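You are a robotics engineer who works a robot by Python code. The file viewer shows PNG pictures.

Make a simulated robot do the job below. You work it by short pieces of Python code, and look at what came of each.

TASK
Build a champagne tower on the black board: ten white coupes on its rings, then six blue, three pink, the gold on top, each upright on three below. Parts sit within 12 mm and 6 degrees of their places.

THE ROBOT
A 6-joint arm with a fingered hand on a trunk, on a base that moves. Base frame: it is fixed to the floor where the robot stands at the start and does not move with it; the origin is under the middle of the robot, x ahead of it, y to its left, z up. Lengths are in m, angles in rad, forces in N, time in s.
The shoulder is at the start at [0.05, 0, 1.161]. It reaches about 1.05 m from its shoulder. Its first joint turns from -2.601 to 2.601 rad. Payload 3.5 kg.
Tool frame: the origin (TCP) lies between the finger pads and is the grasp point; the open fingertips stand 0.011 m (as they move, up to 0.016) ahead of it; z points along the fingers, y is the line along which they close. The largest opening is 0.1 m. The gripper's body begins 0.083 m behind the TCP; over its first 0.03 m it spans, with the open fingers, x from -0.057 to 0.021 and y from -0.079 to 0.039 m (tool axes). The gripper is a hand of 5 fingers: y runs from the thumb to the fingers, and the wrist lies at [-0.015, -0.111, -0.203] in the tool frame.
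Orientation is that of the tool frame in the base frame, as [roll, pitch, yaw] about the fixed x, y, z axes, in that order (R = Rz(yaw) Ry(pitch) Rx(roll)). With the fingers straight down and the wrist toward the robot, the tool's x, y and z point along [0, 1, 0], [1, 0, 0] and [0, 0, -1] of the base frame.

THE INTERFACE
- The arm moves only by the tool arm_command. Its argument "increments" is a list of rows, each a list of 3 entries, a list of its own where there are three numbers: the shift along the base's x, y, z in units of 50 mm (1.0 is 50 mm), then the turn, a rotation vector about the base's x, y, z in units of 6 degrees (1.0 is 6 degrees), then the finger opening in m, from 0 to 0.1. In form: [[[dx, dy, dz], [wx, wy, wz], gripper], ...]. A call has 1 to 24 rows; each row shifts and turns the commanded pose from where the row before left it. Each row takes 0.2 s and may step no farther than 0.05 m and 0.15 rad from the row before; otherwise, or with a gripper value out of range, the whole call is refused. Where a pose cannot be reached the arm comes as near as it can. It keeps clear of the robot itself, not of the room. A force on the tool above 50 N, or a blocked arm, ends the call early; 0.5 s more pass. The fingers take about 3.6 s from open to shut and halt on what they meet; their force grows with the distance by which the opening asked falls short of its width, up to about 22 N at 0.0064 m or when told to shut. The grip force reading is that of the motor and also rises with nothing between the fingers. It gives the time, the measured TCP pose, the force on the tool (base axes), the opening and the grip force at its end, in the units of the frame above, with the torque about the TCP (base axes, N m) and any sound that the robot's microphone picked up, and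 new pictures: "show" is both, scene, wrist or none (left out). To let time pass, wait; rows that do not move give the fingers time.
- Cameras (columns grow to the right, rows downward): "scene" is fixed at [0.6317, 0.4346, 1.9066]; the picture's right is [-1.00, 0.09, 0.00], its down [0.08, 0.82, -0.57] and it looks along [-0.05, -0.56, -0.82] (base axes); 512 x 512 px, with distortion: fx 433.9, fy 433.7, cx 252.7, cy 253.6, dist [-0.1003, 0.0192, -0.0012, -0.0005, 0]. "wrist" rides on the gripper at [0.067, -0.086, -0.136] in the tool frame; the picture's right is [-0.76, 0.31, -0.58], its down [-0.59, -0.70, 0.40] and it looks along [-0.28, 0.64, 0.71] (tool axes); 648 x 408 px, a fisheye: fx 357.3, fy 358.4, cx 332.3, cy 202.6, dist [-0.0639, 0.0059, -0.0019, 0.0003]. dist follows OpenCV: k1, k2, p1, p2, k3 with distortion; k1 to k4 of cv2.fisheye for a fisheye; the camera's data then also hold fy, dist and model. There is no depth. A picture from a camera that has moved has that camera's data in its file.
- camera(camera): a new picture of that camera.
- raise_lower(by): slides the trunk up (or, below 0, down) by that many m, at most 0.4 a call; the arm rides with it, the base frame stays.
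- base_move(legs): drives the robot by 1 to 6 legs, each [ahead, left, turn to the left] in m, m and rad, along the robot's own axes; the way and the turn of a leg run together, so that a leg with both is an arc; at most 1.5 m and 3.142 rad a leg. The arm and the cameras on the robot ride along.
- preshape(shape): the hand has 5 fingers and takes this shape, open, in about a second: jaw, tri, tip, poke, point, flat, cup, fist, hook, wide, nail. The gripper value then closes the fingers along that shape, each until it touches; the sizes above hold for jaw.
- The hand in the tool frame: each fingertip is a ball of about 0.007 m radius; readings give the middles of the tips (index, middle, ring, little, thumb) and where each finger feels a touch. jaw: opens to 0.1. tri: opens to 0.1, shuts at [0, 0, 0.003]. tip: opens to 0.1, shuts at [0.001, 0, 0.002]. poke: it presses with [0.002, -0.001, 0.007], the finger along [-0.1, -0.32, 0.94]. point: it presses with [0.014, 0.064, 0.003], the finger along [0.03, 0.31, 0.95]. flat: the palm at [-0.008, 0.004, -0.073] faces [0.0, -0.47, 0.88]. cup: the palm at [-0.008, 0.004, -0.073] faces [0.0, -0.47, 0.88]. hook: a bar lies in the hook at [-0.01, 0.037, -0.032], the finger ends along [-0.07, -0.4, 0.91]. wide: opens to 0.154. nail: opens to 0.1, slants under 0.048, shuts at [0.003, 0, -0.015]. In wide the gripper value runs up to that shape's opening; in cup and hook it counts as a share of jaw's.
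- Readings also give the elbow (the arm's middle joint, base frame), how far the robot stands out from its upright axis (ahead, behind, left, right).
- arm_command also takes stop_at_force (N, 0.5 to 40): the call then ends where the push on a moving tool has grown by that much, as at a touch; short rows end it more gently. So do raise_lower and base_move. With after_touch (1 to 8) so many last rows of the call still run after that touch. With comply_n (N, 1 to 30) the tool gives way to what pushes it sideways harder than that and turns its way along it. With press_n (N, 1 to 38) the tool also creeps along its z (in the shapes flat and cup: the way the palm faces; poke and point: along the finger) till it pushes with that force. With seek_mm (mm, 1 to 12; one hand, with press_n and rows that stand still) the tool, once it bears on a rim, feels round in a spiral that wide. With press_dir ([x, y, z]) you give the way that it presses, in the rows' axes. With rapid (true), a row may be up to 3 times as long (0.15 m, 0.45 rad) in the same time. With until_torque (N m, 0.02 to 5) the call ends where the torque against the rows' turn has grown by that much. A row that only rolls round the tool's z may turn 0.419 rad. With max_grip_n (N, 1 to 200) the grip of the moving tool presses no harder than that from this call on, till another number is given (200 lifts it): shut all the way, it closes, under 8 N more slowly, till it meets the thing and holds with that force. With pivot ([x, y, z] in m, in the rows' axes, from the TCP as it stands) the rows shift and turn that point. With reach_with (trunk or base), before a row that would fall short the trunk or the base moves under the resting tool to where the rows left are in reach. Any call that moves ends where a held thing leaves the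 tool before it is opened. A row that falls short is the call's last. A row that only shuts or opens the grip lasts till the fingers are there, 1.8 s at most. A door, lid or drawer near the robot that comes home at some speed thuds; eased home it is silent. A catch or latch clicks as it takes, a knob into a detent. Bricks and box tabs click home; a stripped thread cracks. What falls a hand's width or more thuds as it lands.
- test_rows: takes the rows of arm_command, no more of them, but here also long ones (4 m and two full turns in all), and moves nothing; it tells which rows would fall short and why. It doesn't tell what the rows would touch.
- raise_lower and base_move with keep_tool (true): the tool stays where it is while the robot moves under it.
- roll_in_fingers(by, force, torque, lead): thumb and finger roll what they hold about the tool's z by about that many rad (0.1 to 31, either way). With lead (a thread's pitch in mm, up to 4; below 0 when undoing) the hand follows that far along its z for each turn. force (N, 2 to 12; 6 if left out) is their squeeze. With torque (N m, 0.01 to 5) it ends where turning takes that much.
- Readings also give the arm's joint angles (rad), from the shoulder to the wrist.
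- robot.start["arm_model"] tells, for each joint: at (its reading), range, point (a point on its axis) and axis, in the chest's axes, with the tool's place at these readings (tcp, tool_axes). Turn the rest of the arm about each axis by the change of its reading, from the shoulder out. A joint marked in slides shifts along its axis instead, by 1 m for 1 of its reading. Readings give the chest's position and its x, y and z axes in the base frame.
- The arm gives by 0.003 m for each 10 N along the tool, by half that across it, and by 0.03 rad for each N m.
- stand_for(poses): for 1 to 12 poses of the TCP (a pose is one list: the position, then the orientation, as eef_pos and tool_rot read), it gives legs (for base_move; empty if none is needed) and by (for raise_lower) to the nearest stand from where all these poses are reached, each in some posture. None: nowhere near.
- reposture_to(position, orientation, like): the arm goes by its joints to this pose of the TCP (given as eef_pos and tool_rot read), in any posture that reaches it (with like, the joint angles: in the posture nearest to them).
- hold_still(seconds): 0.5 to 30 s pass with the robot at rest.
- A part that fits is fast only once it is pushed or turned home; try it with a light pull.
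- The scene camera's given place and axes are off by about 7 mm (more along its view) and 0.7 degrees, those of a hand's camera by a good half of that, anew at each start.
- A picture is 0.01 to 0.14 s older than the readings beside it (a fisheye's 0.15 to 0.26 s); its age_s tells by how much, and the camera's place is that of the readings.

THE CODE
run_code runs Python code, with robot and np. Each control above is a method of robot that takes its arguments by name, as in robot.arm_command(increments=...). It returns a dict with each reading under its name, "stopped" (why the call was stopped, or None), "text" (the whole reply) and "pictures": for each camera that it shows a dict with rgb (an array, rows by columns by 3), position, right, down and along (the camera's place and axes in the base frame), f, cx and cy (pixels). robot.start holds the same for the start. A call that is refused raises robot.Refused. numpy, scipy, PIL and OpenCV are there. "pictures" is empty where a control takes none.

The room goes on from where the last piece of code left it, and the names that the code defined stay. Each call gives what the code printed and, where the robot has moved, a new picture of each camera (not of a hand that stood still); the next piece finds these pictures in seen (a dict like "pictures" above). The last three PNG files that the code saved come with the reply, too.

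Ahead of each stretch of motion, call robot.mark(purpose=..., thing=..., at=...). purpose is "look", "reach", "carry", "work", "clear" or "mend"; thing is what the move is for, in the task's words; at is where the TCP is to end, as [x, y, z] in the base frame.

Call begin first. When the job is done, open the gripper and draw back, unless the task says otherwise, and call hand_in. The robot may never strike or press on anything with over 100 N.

Request:
begin()

```text
The code runs in /workdir/runs/start0.
time_s: 0.0
eef_pos: [0.3594, -0.6516, 1.1507]
tool_rot: [3.139, 0.002, 1.572]
ft_force: [0.3, 0.7, 0.8]
ft_torque: [0.02, 0.0, 0.02]
finger_gap: 0.1
grip_force: 0.0
shape: jaw
fingertips: [[0.0058, 0.0555, -0.0001], [-0.0103, 0.0574, 0.0045], [-0.0277, 0.0572, 0.0003], [-0.0429, 0.0535, -0.0214], [0.0002, -0.0576, 0.0038]]
joint angles: [1.279, 1.843, 0.0, 0.241, 0.614, -1.618, -1.178]
elbow: [0.221, -0.5722, 1.3263]
trunk travel left (down, up): [-0.656, 0.054]
robot x, y, heading: [-0.0028, -0.0051, 0.0]
stands out: [0.43, 0.31, 0.31, 0.714]
chest position: [-0.0016, -0.0006, 1.161]
chest axes: [[1.0, 0.0, 0.0014], [0.0, 1.0, 0.0008], [-0.0014, -0.0008, 1.0]]
at 0 s; pictures: scene, wrist
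```

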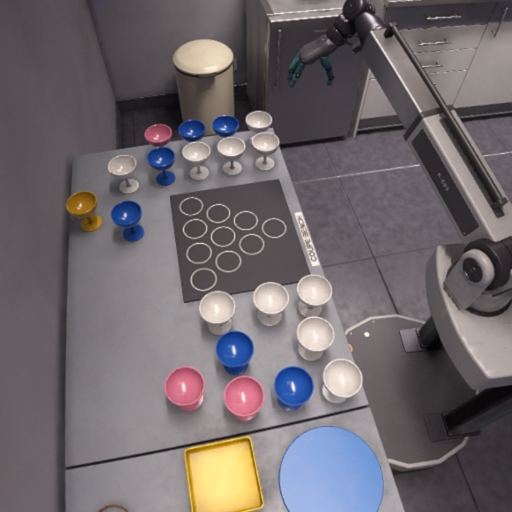

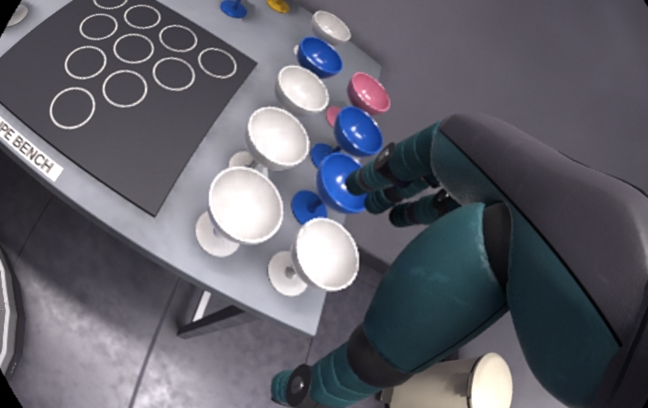

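```python
import cv2, pickle
from PIL import Image
s=robot.start
for k,v in s.items():
    if k not in('pictures','text'): print(k,v)
for c,p in s['pictures'].items():
    print(c,{k:v for k,v in p.items() if k!='rgb'})
Image.fromarray(s['pictures']['scene']['rgb']).crop((40,90,400,450)).resize((1440,1440),Image.BICUBIC).save('a.png')
Image.fromarray(s['pictures']['wrist']['rgb']).crop((0,0,450,340)).resize((1350,1020),Image.BICUBIC).save('b.png')
```

```text
stopped None
time_s 0.0
eef_pos [0.3594, -0.6516, 1.1507]
tool_rot [3.139, 0.002, 1.572]
ft_force [0.3, 0.7, 0.8]
ft_torque [0.02, 0.0, 0.02]
finger_gap 0.1
grip_force 0.0
shape jaw
fingertips [[0.0058, 0.0555, -0.0001], [-0.0103, 0.0574, 0.0045], [-0.0277, 0.0572, 0.0003], [-0.0429, 0.0535, -0.0214], [0.0002, -0.0576, 0.0038]]
joint angles [1.279, 1.843, 0.0, 0.241, 0.614, -1.618, -1.178]
elbow [0.221, -0.5722, 1.3263]
trunk travel left (down, up) [-0.656, 0.054]
robot x, y, heading [-0.0028, -0.0051, 0.0]
stands out [0.43, 0.31, 0.31, 0.714]
chest position [-0.0016, -0.0006, 1.161]
chest axes [[1.0, 0.0, 0.0014], [0.0, 1.0, 0.0008], [-0.0014, -0.0008, 1.0]]
arm_model {'at': [1.27933, 1.84237, 0.0, 0.24068, 0.61488, -1.61862, -1.17792], 'range': [[-2.56563, 2.56563], [0.66323, 2.40855], [0.0, 0.0], [0.0, 0.33161], [-2.86234, 2.86234], [-2.00713, 2.00713], [-3.00197, 3.00197]], 'point': [[0.0514, 0.0008, -0.1298], [0.0516, 0.0009, 0.0002], [0.1514, -0.3312, 0.0969], [0.2236, -0.5716, 0.167], [0.2236, -0.5716, 0.167], [0.2513, -0.6638, 0.1938], [0.2903, -0.6639, 0.1418]], 'axis': [[-0.0014, -0.0008, -1.0], [-0.9578, -0.2873, 0.0015], [0.0, 0.0, 0.0], [0.2771, -0.9225, 0.2686], [0.2771, -0.9225, 0.2686], [-0.7387, -0.3834, -0.5544], [0.6005, -0.0007, -0.7996]], 'slides': [False, False, False, True, False, False, False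], 'tcp': [0.3622, -0.649, -0.0093], 'tool_axes': [[0.0, 1.0, -0.0008], [1.0, 0.0, -0.0017], [-0.0017, -0.0008, -1.0]]}
scene {'position': array([0.6317, 0.4346, 1.9066]), 'right': array([-0.9956,  0.0937,  0.    ]), 'down': array([ 0.0772,  0.8209, -0.5659]), 'along': array([-0.053 , -0.5634, -0.8245]), 'f': 433.9, 'cx': 252.7, 'cy': 253.6, 'fy': 433.7, 'dist': array([-0.1003,  0.0192, -0.0012, -0.0005,  0.    ]), 'model': 'radial', 'age_s': 0.029}
wrist {'position': array([ 0.2729, -0.585 ,  1.2871]), 'right': array([ 0.305 , -0.7575,  0.5772]), 'down': array([-0.7024, -0.5882, -0.4009]), 'along': array([ 0.6432, -0.2832, -0.7114]), 'f': 357.3, 'cx': 332.3, 'cy': 202.6, 'fy': 358.4, 'dist': array([-0.0639,  0.0059, -0.0019,  0.0003]), 'model': 'fisheye', 'age_s': 0.223}
at 0 s; pictures: a.png, b.png
```

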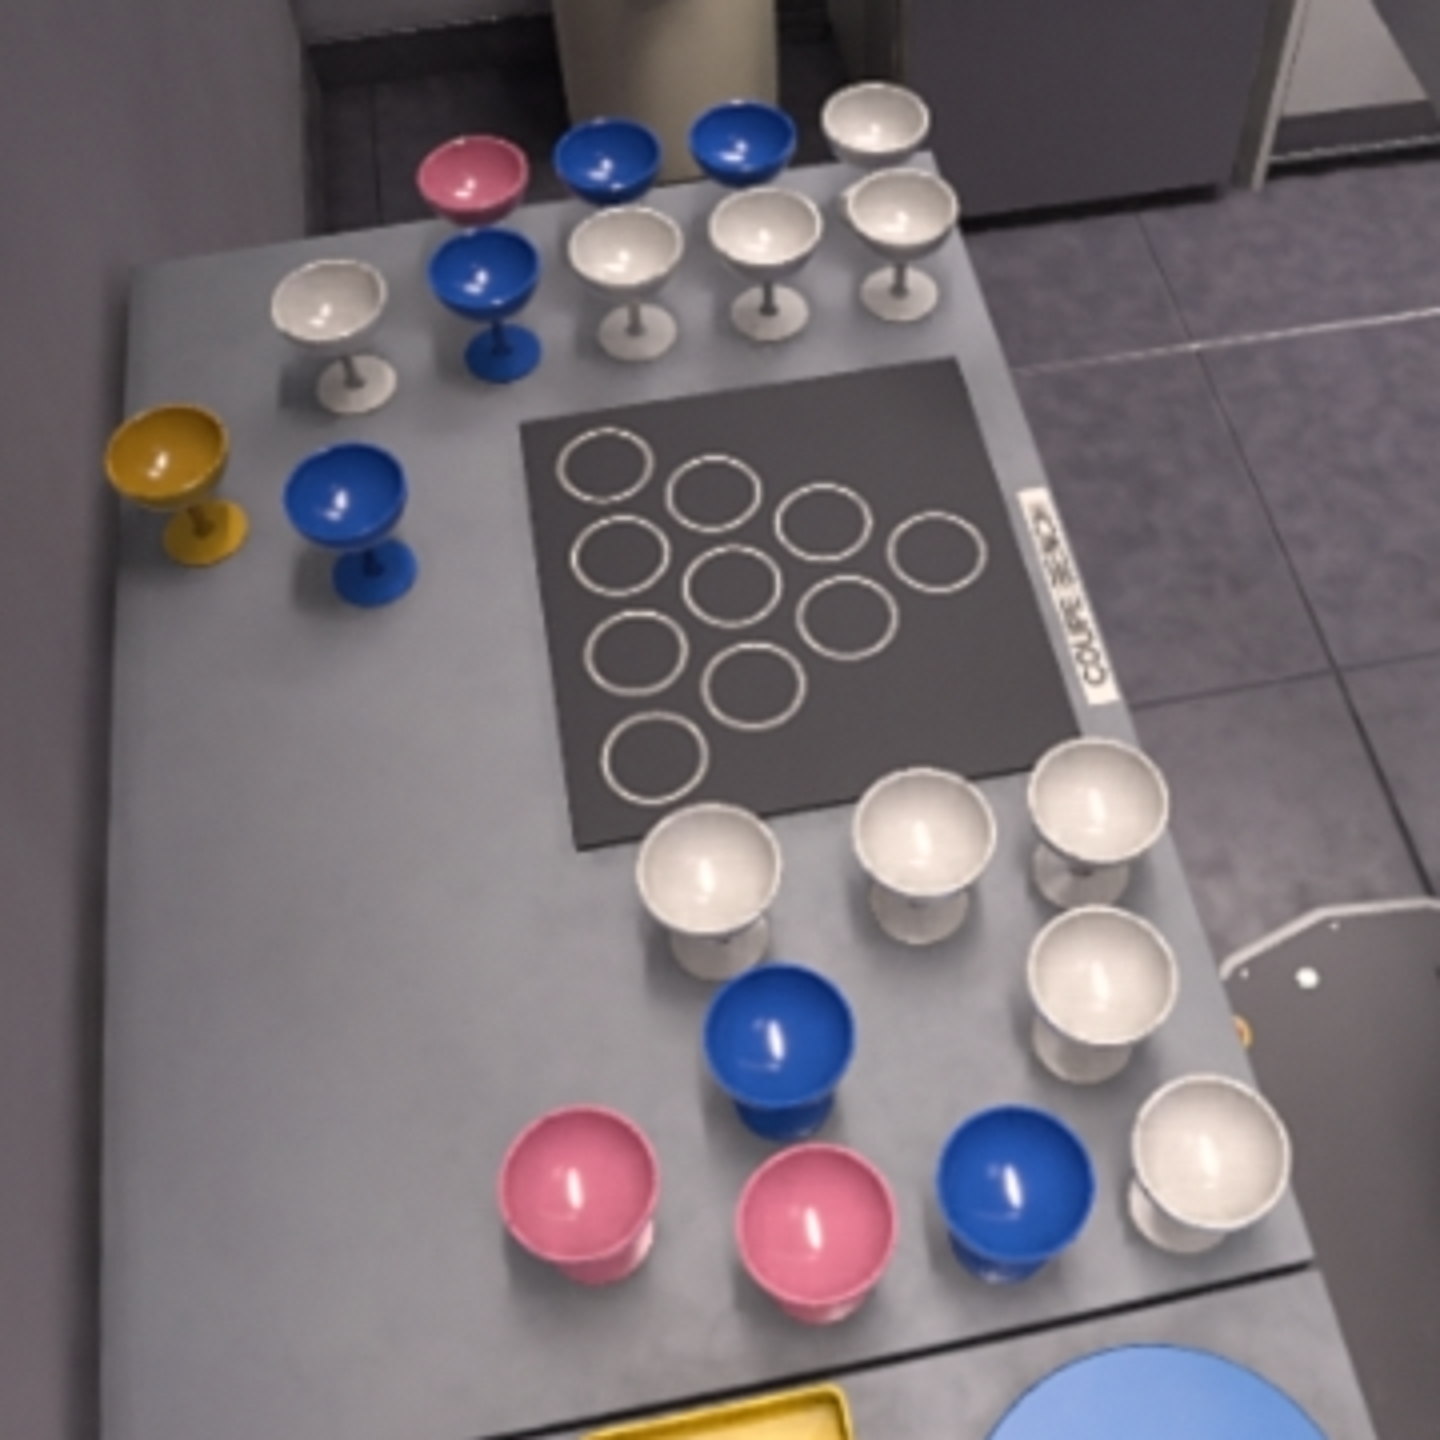

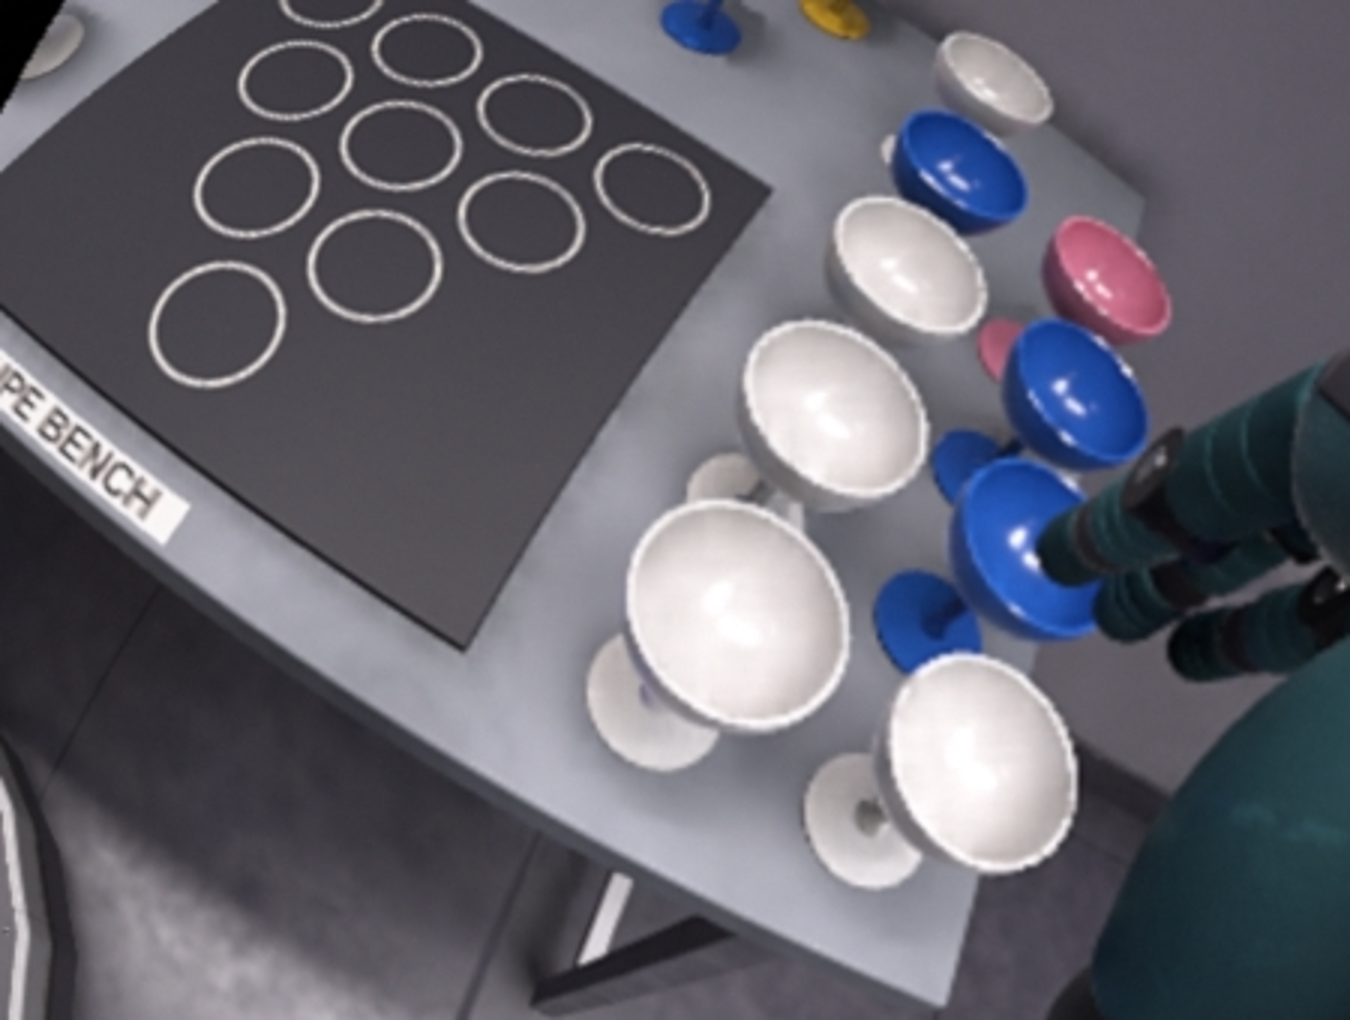

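```python
from scipy.spatial.transform import Rotation as Rot
from scipy.optimize import least_squares
from scipy import ndimage
np.set_printoptions(precision=4,suppress=True,linewidth=160)
def camR(c):
    M=np.array([c['right'],c['down'],c['along']]).T
    u,_,vt=np.linalg.svd(M); return u@vt
def proj(c,P):
    P=np.atleast_2d(P); q=(P-c['position'])@camR(c)
    d=c['dist']
    if c['model']=='fisheye':
        r=np.hypot(q[:,0],q[:,1])+1e-12; th=np.arctan2(r,q[:,2])
        td=th*(1+d[0]*th**2+d[1]*th**4+d[2]*th**6+d[3]*th**8)
        x=q[:,0]/r*td;y=q[:,1]/r*td
    else:
        a=q[:,0]/q[:,2];b=q[:,1]/q[:,2];r2=a*a+b*b
        k=1+d[0]*r2+d[1]*r2**2+d[4]*r2**3
        x=a*k+2*d[2]*a*b+d[3]*(r2+2*a*a);y=b*k+d[2]*(r2+2*b*b)+2*d[3]*a*b
    return np.c_[c['f']*x+c['cx'],c['fy']*y+c['cy']]
def rays(c,uv):
    uv=np.atleast_2d(np.array(uv,float)).reshape(-1,1,2)
    K=np.array([[c['f'],0,c['cx']],[0,c['fy'],c['cy']],[0,0,1]])
    n=(cv2.fisheye.undistortPoints(uv,K,np.array(c['dist'])) if c['model']=='fisheye' else cv2.undistortPoints(uv,K,np.array(c['dist']))).reshape(-1,2)
    v=np.c_[n,np.ones(len(n))]@camR(c).T
    return v/np.linalg.norm(v,axis=1)[:,None]
def onz(c,uv,z):
    v=rays(c,uv); return c['position']+v*((z-c['position'][2])/v[:,2])[:,None]
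def tri(obs):
    A=np.zeros((3,3));b=np.zeros(3);L=[]
    for c,uv in obs:
        v=rays(c,uv)[0];M=np.eye(3)-np.outer(v,v);A+=M;b+=M@c['position'];L.append((M,c['position']))
    p=np.linalg.solve(A,b); return p,[np.linalg.norm(M@(p-o)) for M,o in L]
def avg(name,n=6):
    ps=[robot.camera(camera=name)['pictures'][name] for i in range(n)]
    c=dict(ps[-1]); c['rgb']=np.mean([p['rgb'].astype(np.float32) for p in ps],0); return c
S0=avg('scene');W0=avg('wrist')
sc=lambda u,v:((u+.5)/4-.5+40,(v+.5)/4-.5+90)
wc=lambda u,v:((u+.5)/3-.5,(v+.5)/3-.5)
pairs={'r0':((936,551),(218,324)),'r1':((823,521),(375,265)),'r2':((847,617),(257,187)),'r3':((713,493),(521,221)),'r4':((731,585),(401,145)),'r5':((753,686),(296,80)),'r6':((605,465),(652,188)),'r7':((620,555),(535,115)),'r8':((636,652),(427,50)),
'cornerN':((957,358),(465,647)),'cornerF':((520,424),(772,187)),
'rimA':((875,118),(981,761)),'rimB':((902,207),(738,614)),'footB':((899,293),(655,700)),'rimC':((765,227),(835,408)),'rimD':((625,246),(909,266)),'rimE':((484,267),(963,167)),'rimF':((329,300),(996,77)),'rimP':((473,173),(1112,276)),'footBl':((374,572),(701,27))}
for k,(a,b) in pairs.items(): print(k,*tri([(S0,sc(*a)),(W0,wc(*b))]))
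Image.fromarray(S0['rgb'].astype(np.uint8)).crop((60,100,290,250)).resize((1610,1050),Image.BICUBIC).save('a.png')
print(robot.camera(camera='scene')['text'])
```

```text
r0 [ 0.49   -0.3492  0.8843] [np.float64(0.005787587156184896), np.float64(0.005787587156184935)]
r1 [ 0.5716 -0.3839  0.8849] [np.float64(0.006195796754921611), np.float64(0.006195796754921663)]
r2 [ 0.5618 -0.2952  0.8837] [np.float64(0.005658958832991785), np.float64(0.005658958832991797)]
r3 [ 0.6532 -0.4185  0.8845] [np.float64(0.006354344118921471), np.float64(0.0063543441189214435)]
r4 [ 0.6438 -0.3304  0.8841] [np.float64(0.006401573599313384), np.float64(0.006401573599313622)]
r5 [ 0.6337 -0.2418  0.8833] [np.float64(0.005528331798476824), np.float64(0.0055283317984767995)]
r6 [ 0.7354 -0.4536  0.8848] [np.float64(0.006497267080968128), np.float64(0.006497267080968219)]
r7 [ 0.7254 -0.3657  0.8841] [np.float64(0.006018844315127772), np.float64(0.006018844315128119)]
r8 [ 0.7153 -0.2771  0.8842] [np.float64(0.005976675992582608), np.float64(0.005976675992582533)]
cornerN [ 0.4497 -0.5439  0.8847] [np.float64(0.005298525942217664), np.float64(0.005298525942217878)]
cornerF [ 0.8028 -0.5029  0.8849] [np.float64(0.005829469511684107), np.float64(0.005829469511683964)]
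rimA [ 0.4978 -0.735   0.9732] [np.float64(0.007960435216812186), np.float64(0.00796043521681205)]
rimB [ 0.487  -0.6252  0.9729] [np.float64(0.007143721504350473), np.float64(0.007143721504350516)]
footB [ 0.4869 -0.6244  0.8808] [np.float64(0.007294439253555848), np.float64(0.007294439253555915)]
rimC [ 0.5981 -0.612   0.9722] [np.float64(0.006780388566121234), np.float64(0.0067803885661211535)]
rimD [ 0.7089 -0.5998  0.9726] [np.float64(0.007012774193563341), np.float64(0.007012774193563328)]
rimE [ 0.819  -0.5873  0.9724] [np.float64(0.0070055082733063035), np.float64(0.007005508273306437)]
rimF [ 0.9374 -0.5617  0.9748] [np.float64(0.006218812820923878), np.float64(0.006218812820924112)]
rimP [ 0.8321 -0.6981  0.9737] [np.float64(0.007025273402121056), np.float64(0.007025273402121347)]
footBl [ 0.9104 -0.3706  0.8792] [np.float64(0.005949051516393741), np.float64(0.0059490515163939895)]
taken
at 0 s; pictures: a.png
```

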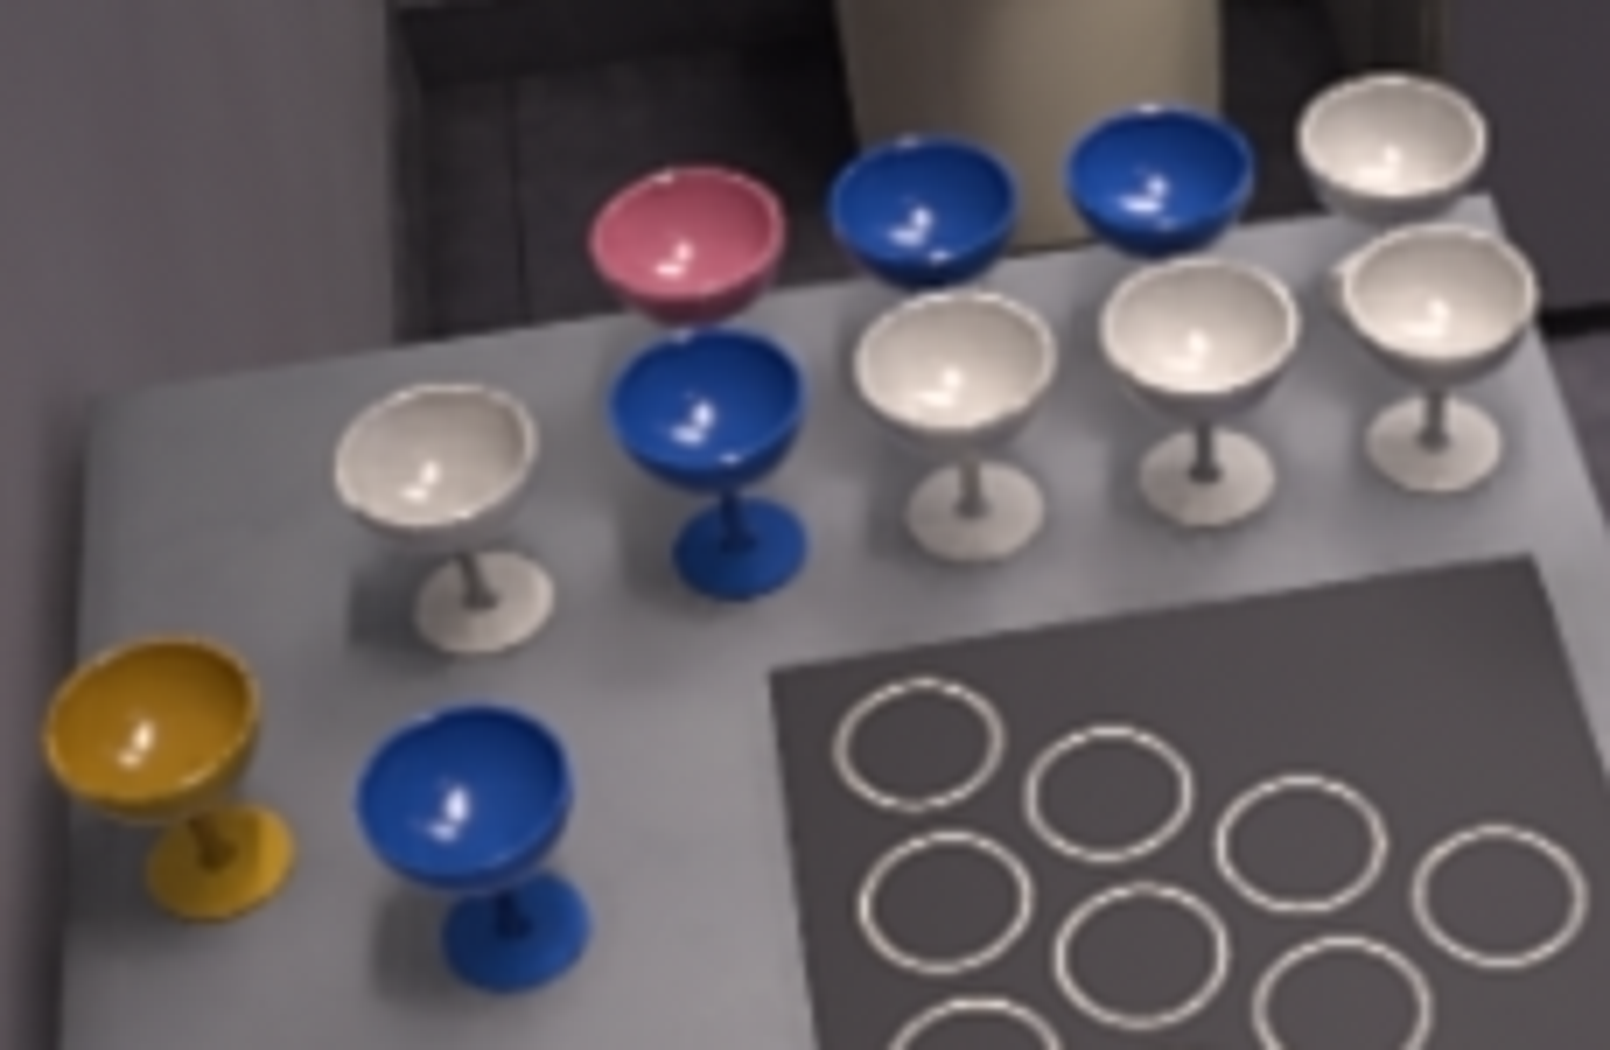

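```python
def crop(c,box,k,name,gamma=1.0):
    im=np.clip(255*(np.asarray(c['rgb'],float)/255)**gamma,0,255).astype(np.uint8)
    Image.fromarray(im).crop(box).resize((int((box[2]-box[0])*k),int((box[3]-box[1])*k)),Image.BICUBIC).save(name)
crop(S0,(270,0,400,110),10,'a.png',0.6)
crop(W0,(0,0,648,408),2.4,'b.png',0.6)
crop(S0,(0,0,512,512),2.5,'c.png',0.7)
```

```text
at 0 s; pictures: a.png, b.png, c.png
```

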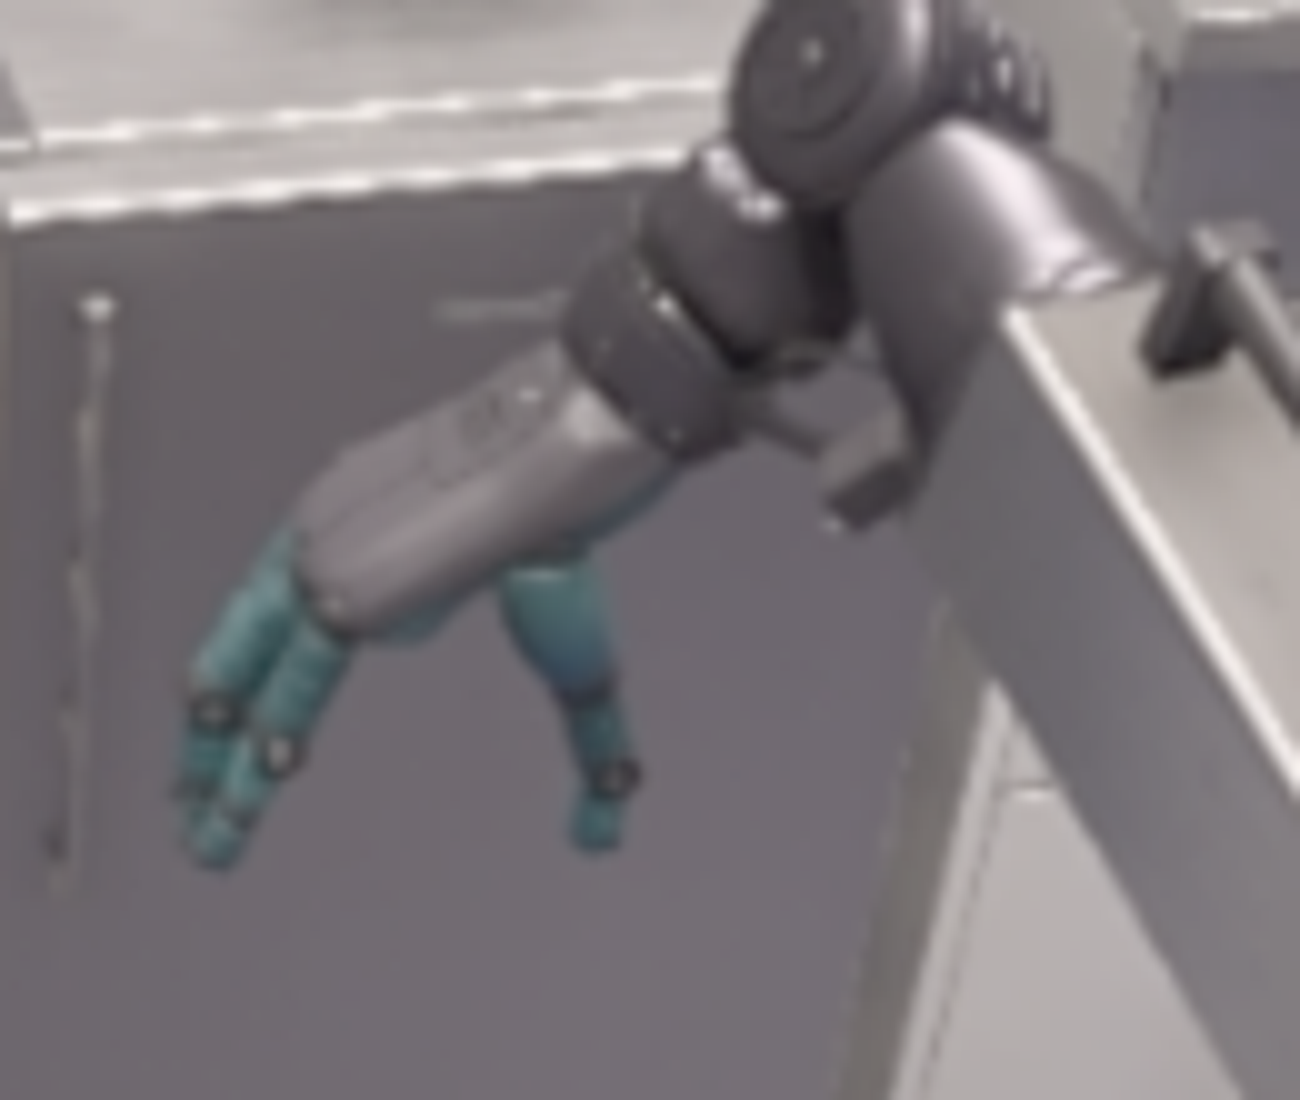

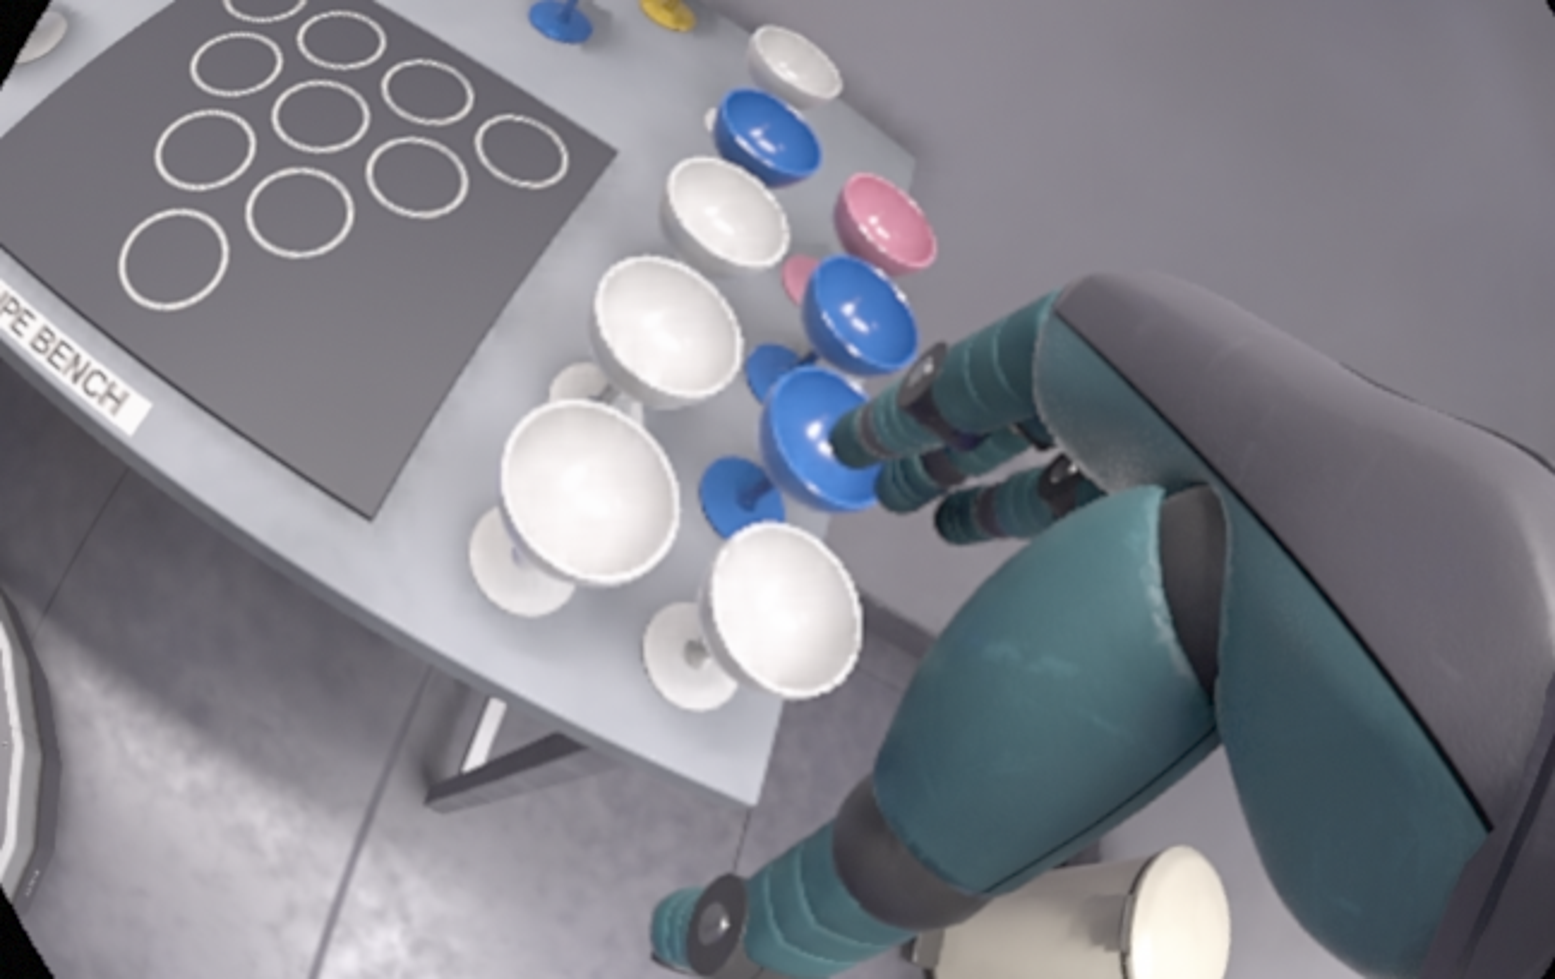

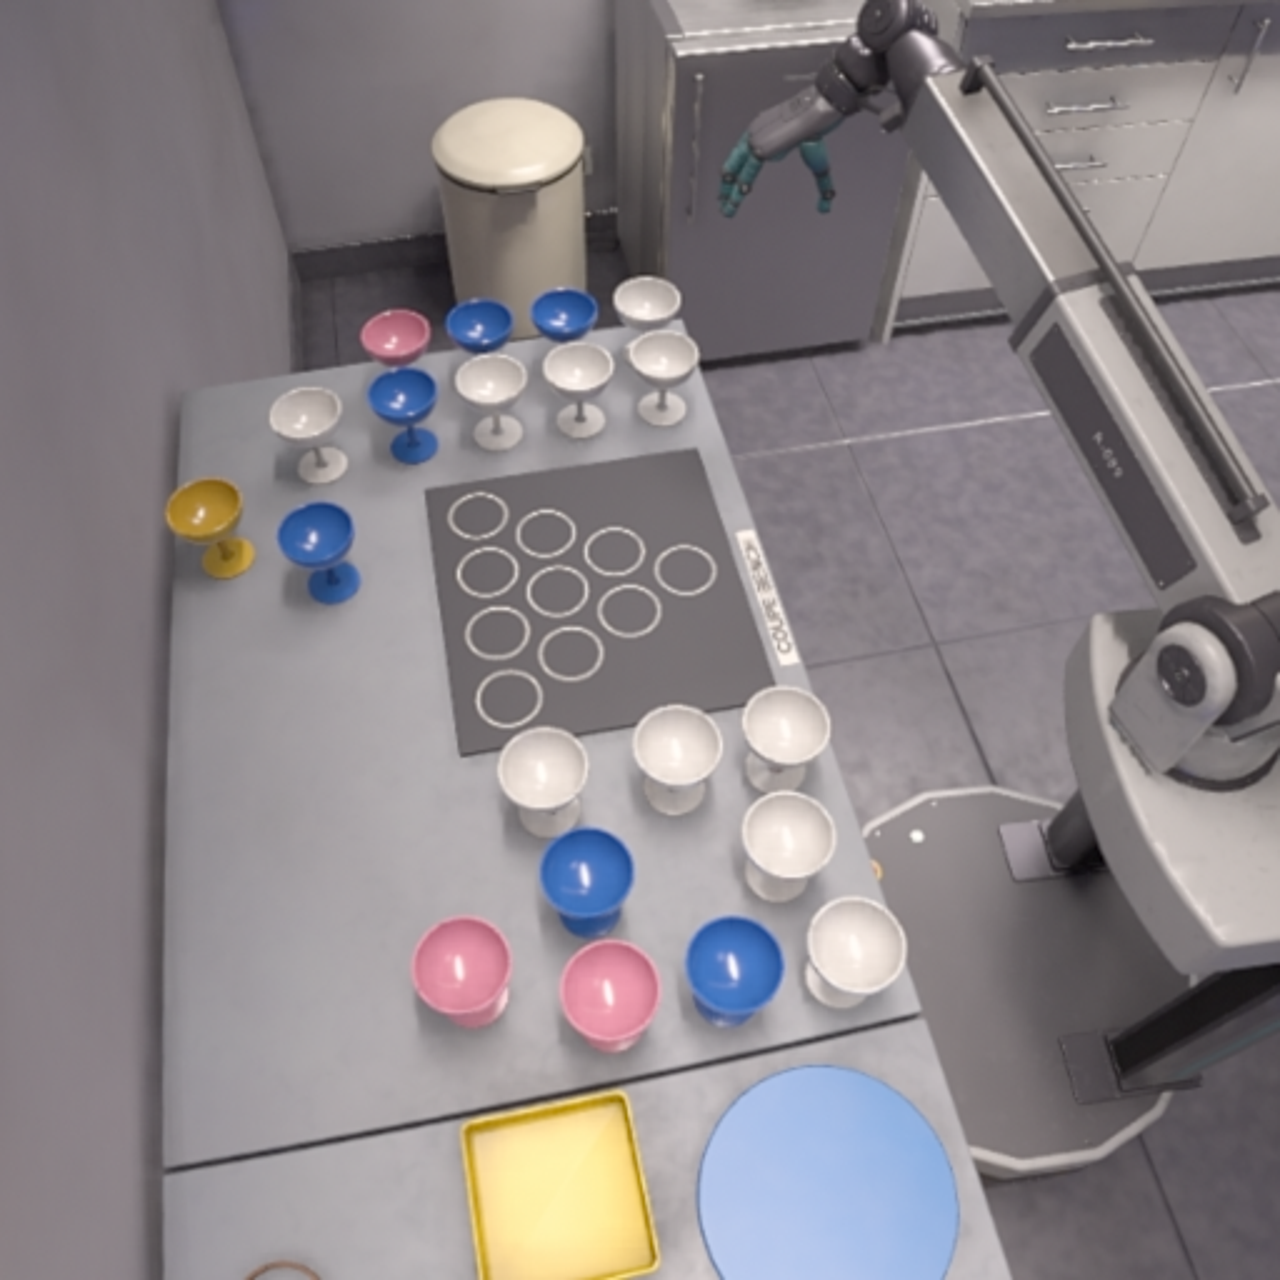

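```python
def circ(ctr,r,n=48,a=None):
    a=np.linspace(0,2*np.pi,n,endpoint=False) if a is None else a
    return np.array(ctr)+r*np.c_[np.cos(a),np.sin(a),0*a]
def samp(im,uv):
    if im.ndim==2: return ndimage.map_coordinates(im,[uv[...,1],uv[...,0]],order=1,mode='nearest')
    return np.stack([ndimage.map_coordinates(im[...,k],[uv[...,1],uv[...,0]],order=1,mode='nearest') for k in range(3)],-1)
def normals(uv):
    t=np.roll(uv,-1,0)-np.roll(uv,1,0);n=np.c_[t[:,1],-t[:,0]];n/=np.linalg.norm(n,axis=1)[:,None]
    if np.mean(np.sum(n*(uv-uv.mean(0)),1))<0:n=-n
    return n
def inimg(c,uv,m=3):
    h,w=c['rgb'].shape[:2];return (uv[:,0]>m)&(uv[:,0]<w-1-m)&(uv[:,1]>m)&(uv[:,1]<h-1-m)
def fitcirc(P,r=None,c0=None):
    c0=P[:,:2].mean(0) if c0 is None else np.array(c0[:2])
    if r is None:
        f=least_squares(lambda x:np.hypot(*(P[:,:2]-x[:2]).T)-x[2],[*c0,.04],loss='soft_l1',f_scale=.0005);return f.x,np.std(f.fun)
    f=least_squares(lambda x:np.hypot(*(P[:,:2]-x[:2]).T)-r,c0,loss='cauchy',f_scale=.0007);return np.r_[f.x,r],np.median(abs(f.fun))
def ringpts(c,ctr,r=.036,w=3):
    g=np.asarray(c['rgb'],float).mean(2)
    for it in range(3):
        uv=proj(c,circ(ctr,r));n=normals(uv);t=np.linspace(-w,w,25)
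        pr=samp(g,uv[:,None]+t[None,:,None]*n[:,None]);con=pr.max(1)-np.maximum(pr[:,0],pr[:,-1]);pr=np.clip(pr-(pr.min(1)+.35*np.ptp(pr,axis=1))[:,None],0,None)+1e-9
        p=uv+((pr*t).sum(1)/pr.sum(1))[:,None]*n;p=p[inimg(c,uv,4)&(con>25)]
        if len(p)<12: return None,None,None
        x,e=fitcirc(onz(c,p,ctr[2]));ctr=[x[0],x[1],ctr[2]];r=x[2]
    return p,x,e
ringS={};ringW={}
for i in range(10):
    a=pairs['r%d'%i][0] if i<9 else (654,757)
    ringS[i],x,e=ringpts(S0,onz(S0,sc(*a),.884)[0]);print(i,x,round(e,5),end=' | ')
    if i<9:
        ringW[i],x,e=ringpts(W0,onz(W0,wc(*pairs['r%d'%i][1]),.884)[0],w=4);print(x,round(e,5))
def toolR(r): return Rot.from_euler('xyz',r['tool_rot']).as_matrix()
tips=np.array(s['eef_pos'])+np.array(s['fingertips'])@toolR(s).T
def overlay(c,curves,box,k,name,gamma=.8,pts=None):
    im=np.clip(255*(np.asarray(c['rgb'],float)/255)**gamma,0,255).astype(np.uint8)
    im=np.array(Image.fromarray(im).crop(box).resize((int((box[2]-box[0])*k),int((box[3]-box[1])*k)),Image.BICUBIC))
    for P in curves:
        uv=(proj(c,P)-box[:2]+.5)*k-.5
        for p in uv:
            if np.all(abs(p)<5000): cv2.circle(im,(int(round(p[0])),int(round(p[1]))),1 if len(uv)>8 else 3,(255,0,0) if len(uv)<=8 else (0,255,0),-1)
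    Image.fromarray(im).save(name)
def ball(c,p,r=.007):
    v=p-c['position'];v/=np.linalg.norm(v);a=np.cross(v,[0,0,1]);a/=np.linalg.norm(a);b=np.cross(v,a);t=np.linspace(0,6.28,30)
    return p+r*(np.outer(np.cos(t),a)+np.outer(np.sin(t),b))
overlay(S0,[ball(S0,t) for t in tips],(275,30,355,100),14,'a.png',.6)
overlay(W0,[ball(W0,t) for t in tips],(240,140,470,408),5,'b.png',.6)
```

```text
0 [ 0.4948 -0.3525  0.0347] 0.00049 | [ 0.4848 -0.3454  0.0343] 8e-05
1 [ 0.5766 -0.3888  0.0346] 0.00044 | [ 0.5662 -0.3804  0.0343] 9e-05
2 [ 0.5666 -0.2993  0.0347] 0.00035 | [ 0.5564 -0.2925  0.0343] 0.00011
3 [ 0.658  -0.4249  0.0347] 0.00057 | [ 0.6474 -0.4156  0.0343] 0.00013
4 [ 0.6482 -0.3354  0.0346] 0.00045 | [ 0.6375 -0.3276  0.0343] 0.00014
5 [ 0.6381 -0.2461  0.0345] 0.0002 | [ 0.6276 -0.2395  0.0343] 0.00013
6 [ 0.7402 -0.4613  0.0347] 0.0005 | [ 0.729  -0.4507  0.0343] 0.0003
7 [ 0.7299 -0.3717  0.0347] 0.00045 | [ 0.719  -0.3627  0.0343] 0.00022
8 [ 0.72   -0.2823  0.0345] 0.00026 | [ 0.7093 -0.2745  0.0343] 0.00022
9 [ 0.7096 -0.193   0.0345] 0.00029 |
at 0 s; pictures: a.png, b.png
```

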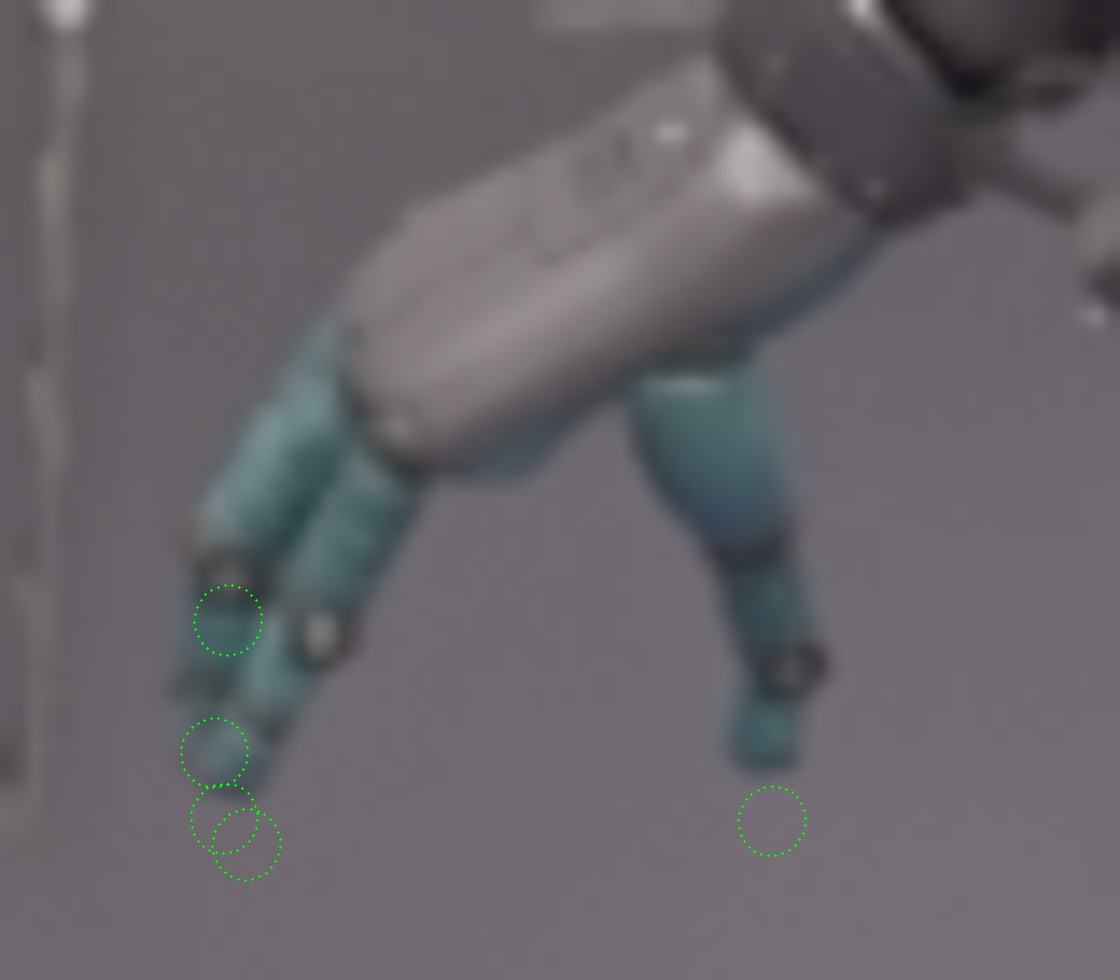

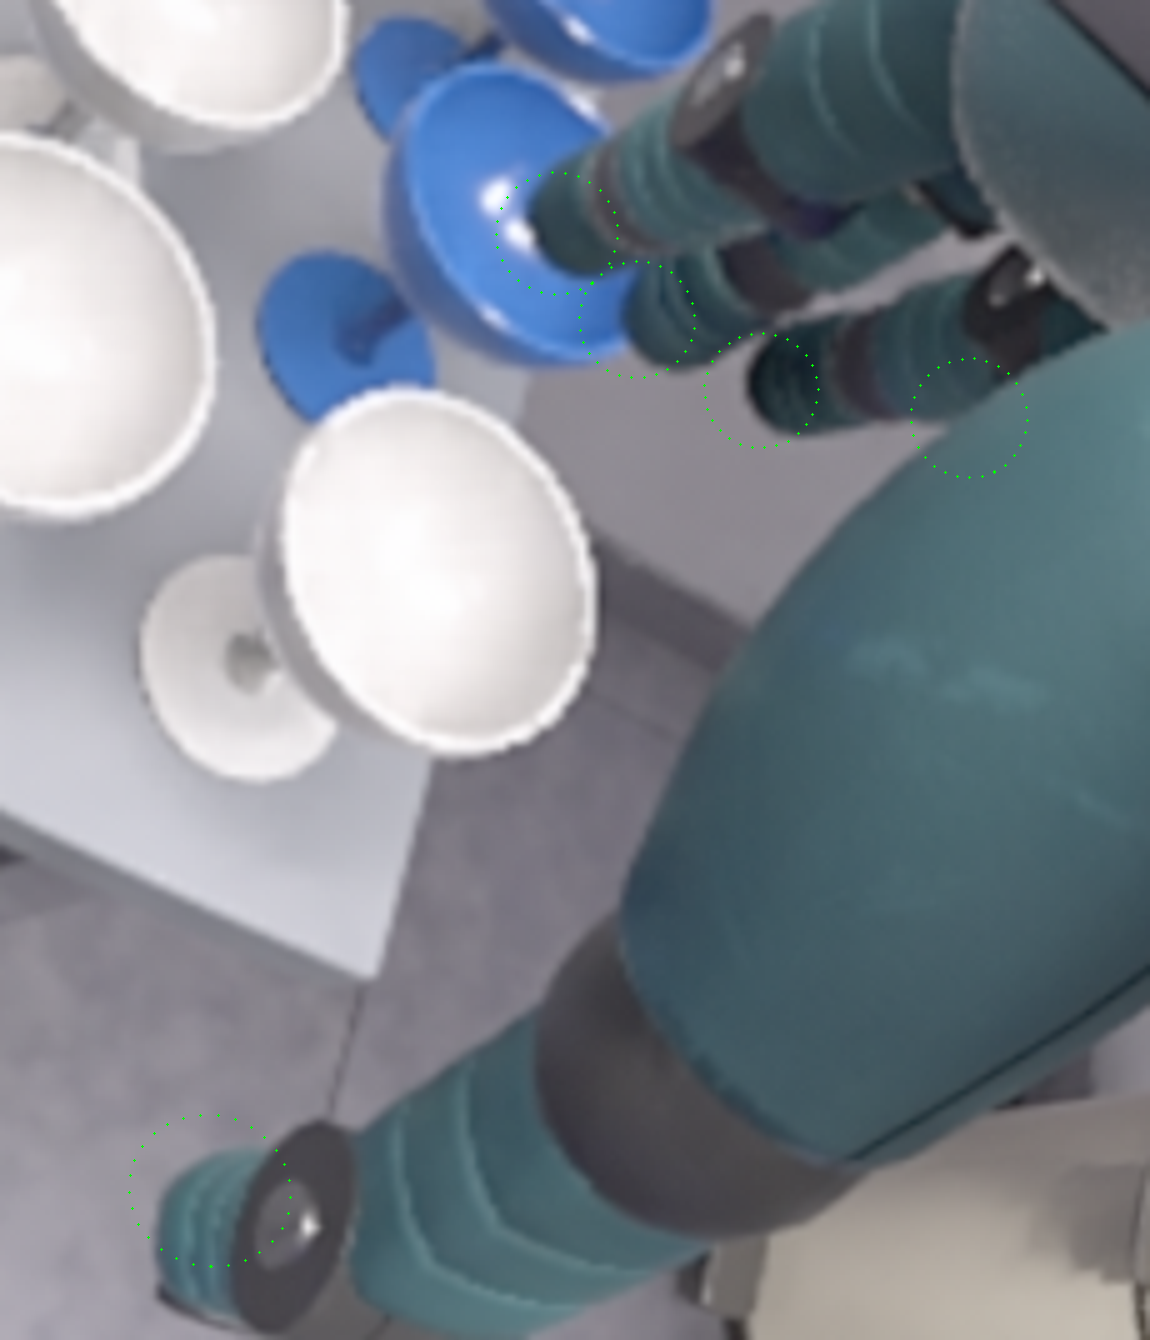

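```python
def edgepts(c,ctr,r,w=3,n=72,iters=3,fixr=True,mask=None,thr=6,arc=None):
    im=np.asarray(c['rgb'],float);ctr=np.array(ctr,float)
    for it in range(iters):
        P=circ(ctr,r,n);uv=proj(c,P);nn=normals(uv);ww=w if it==0 else max(1.5,w/(1.6*it));t=np.arange(-ww-.5,ww+.51,.25)
        pr=samp(im,uv[:,None]+t[None,:,None]*nn[:,None]);g=np.linalg.norm(pr[:,4:]-pr[:,:-4],axis=2);tt=t[2:-2]
        g=ndimage.gaussian_filter1d(g,1.2,axis=1,mode='nearest')
        j=g.argmax(1);ok=(j>0)&(j<len(tt)-1)&inimg(c,uv,4)&(g.max(1)>thr);j=np.clip(j,1,len(tt)-2);I=np.arange(n)
        d=.5*(g[I,j-1]-g[I,j+1])/(g[I,j-1]-2*g[I,j]+g[I,j+1]-1e-9)
        p=uv+(tt[j]+.25*np.clip(d,-1,1))[:,None]*nn
        if arc is not None:
            v=ctr[:2]-c['position'][:2];v/=np.linalg.norm(v);ok&=arc(((P-ctr)[:,:2]/r)@v)
        if mask is not None: ok&=samp(mask.astype(float),uv)<.01
        p=p[ok]
        if len(p)<10:return None,None,None
        x,e=fitcirc(onz(c,p,ctr[2]),r if fixr else None,ctr);ctr[:2]=x[:2];r=x[2]
    return p,x,e
rim0={'wA':(875,118),'wB':(902,207),'wC':(765,227),'wD':(625,246),'wF':(329,300),'bE':(484,267),'pP':(473,173),'bG':(608,155),'bH':(742,137),'bI':(346,491),'g':(168,452),
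'wJ':(709,869),'wK':(924,832),'wL':(1098,801),'wM':(1102,975),'wN':(1210,1152),'bO':(779,1035),'bQ':(1016,1183),'pR':(816,1223),'pS':(579,1184)}
rimW0={'wA':(981,761),'wB':(738,614),'wC':(835,408),'wD':(909,266),'bE':(963,167),'wF':(996,77),'pP':(1112,276),'bG':(1079,391),'bH':(1042,549)}
rimS={};rimW={};footS={};footW={}
far=lambda d:d>-.45
cs=[];cw=[]
for k,a in rim0.items():
    p,x,e=edgepts(S0,onz(S0,sc(*a),.973)[0],.0435,w=2,arc=far,fixr=False);rimS[k]=p;print(k,x,round(e,5),len(p),end=' | ');cs.append(onz(S0,p,.973))
    if k in rimW0:
        p,x,e=edgepts(W0,onz(W0,wc(*rimW0[k]),.973)[0],.0435,w=3,arc=far,fixr=False);rimW[k]=p;print(x,round(e,5),len(p),end='');cw.append(onz(W0,p,.973))
    print()
for k,a in {'wB':(899,293),'wC':(769,312),'wD':(638,332),'bE':(503,353),'wF':(356,383),'g':(205,533),'bI':(374,572)}.items():
    p,x,e=edgepts(S0,onz(S0,sc(*a),.881)[0],.032,w=2,arc=lambda d:d<.7,fixr=False);footS[k]=p;print('foot',k,x,round(e,5));cs.append(onz(S0,p,.881))
for k,a in {'wA':(866,820),'wB':(655,700),'bH':(928,625),'bI':(701,27)}.items():
    p,x,e=edgepts(W0,onz(W0,wc(*a),.881)[0],.032,w=2,arc=lambda d:d<.2,fixr=False);footW[k]=p;print('footW',k,x,round(e,5));cw.append(onz(W0,p,.881))
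overlay(S0,cs,(60,100,380,430),4.5,'a.png');overlay(W0,cw,(170,0,410,310),4.5,'b.png')
```

```text
wA [ 0.5011 -0.7488  0.045 ] 0.00061 47 | [ 0.493  -0.731   0.0438] 0.00029 47
wB [ 0.4909 -0.6374  0.0449] 0.00109 41 | [ 0.4826 -0.6209  0.0437] 0.00022 47
wC [ 0.6014 -0.6246  0.045 ] 0.00077 37 | [ 0.5935 -0.6083  0.0437] 0.00032 47
wD [ 0.7121 -0.6116  0.0453] 0.00082 45 | [ 0.7046 -0.5958  0.044 ] 0.00048 47
wF [ 0.9453 -0.577   0.0422] 0.0015 43 | [ 0.9359 -0.5588  0.0444] 0.00066 46
bE [ 0.8238 -0.5975  0.0421] 0.00091 44 | [ 0.8134 -0.5833  0.0413] 0.00096 45
pP [ 0.8363 -0.7123  0.0453] 0.00068 47 | [ 0.8286 -0.6937  0.0444] 0.00085 47
bG [ 0.7273 -0.7207  0.0435] 0.00191 46 | [ 0.7115 -0.7053  0.0434] 0.00095 40
bH [ 0.6127 -0.7311  0.0449] 0.00131 46 | [ 0.6018 -0.7164  0.0435] 0.00065 34
bI [ 0.9153 -0.3782  0.0425] 0.00073 47 | 
g [ 1.0505 -0.4286  0.0428] 0.00121 46 | 
wJ [ 0.6724 -0.0582  0.0441] 0.00029 41 | 
wK [ 0.5401 -0.0713  0.0443] 0.00035 47 | 
wL [ 0.4298 -0.0837  0.0442] 0.00042 41 | 
wM [0.4475 0.0336 0.0442] 0.00029 46 | 
wN [0.4053 0.1442 0.0441] 0.00033 39 | 
bO [0.6378 0.0532 0.0423] 0.00035 47 | 
bQ [0.5159 0.1511 0.0424] 0.00026 46 | 
pR [0.6274 0.1621 0.0423] 0.0008 45 | 
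pS [0.7534 0.1306 0.0417] 0.00081 46 | 
foot wB [ 0.492  -0.6313  0.032 ] 0.00057
foot wC [ 0.6022 -0.6192  0.0318] 0.00054
foot wD [ 0.7125 -0.6069  0.0318] 0.00034
foot bE [ 0.8229 -0.5914  0.0318] 0.00078
foot wF [ 0.9418 -0.5707  0.0318] 0.00052
foot g [ 1.0478 -0.426   0.0316] 0.0016
foot bI [ 0.914  -0.3746  0.0319] 0.00064
footW wA [ 0.4913 -0.7291  0.0313] 0.00026
footW wB [ 0.481  -0.6202  0.0314] 0.00019
footW bH [ 0.5992 -0.7144  0.0299] 0.00071
footW bI [ 0.8958 -0.3704  0.0306] 0.00054
at 0 s; pictures: a.png, b.png
```

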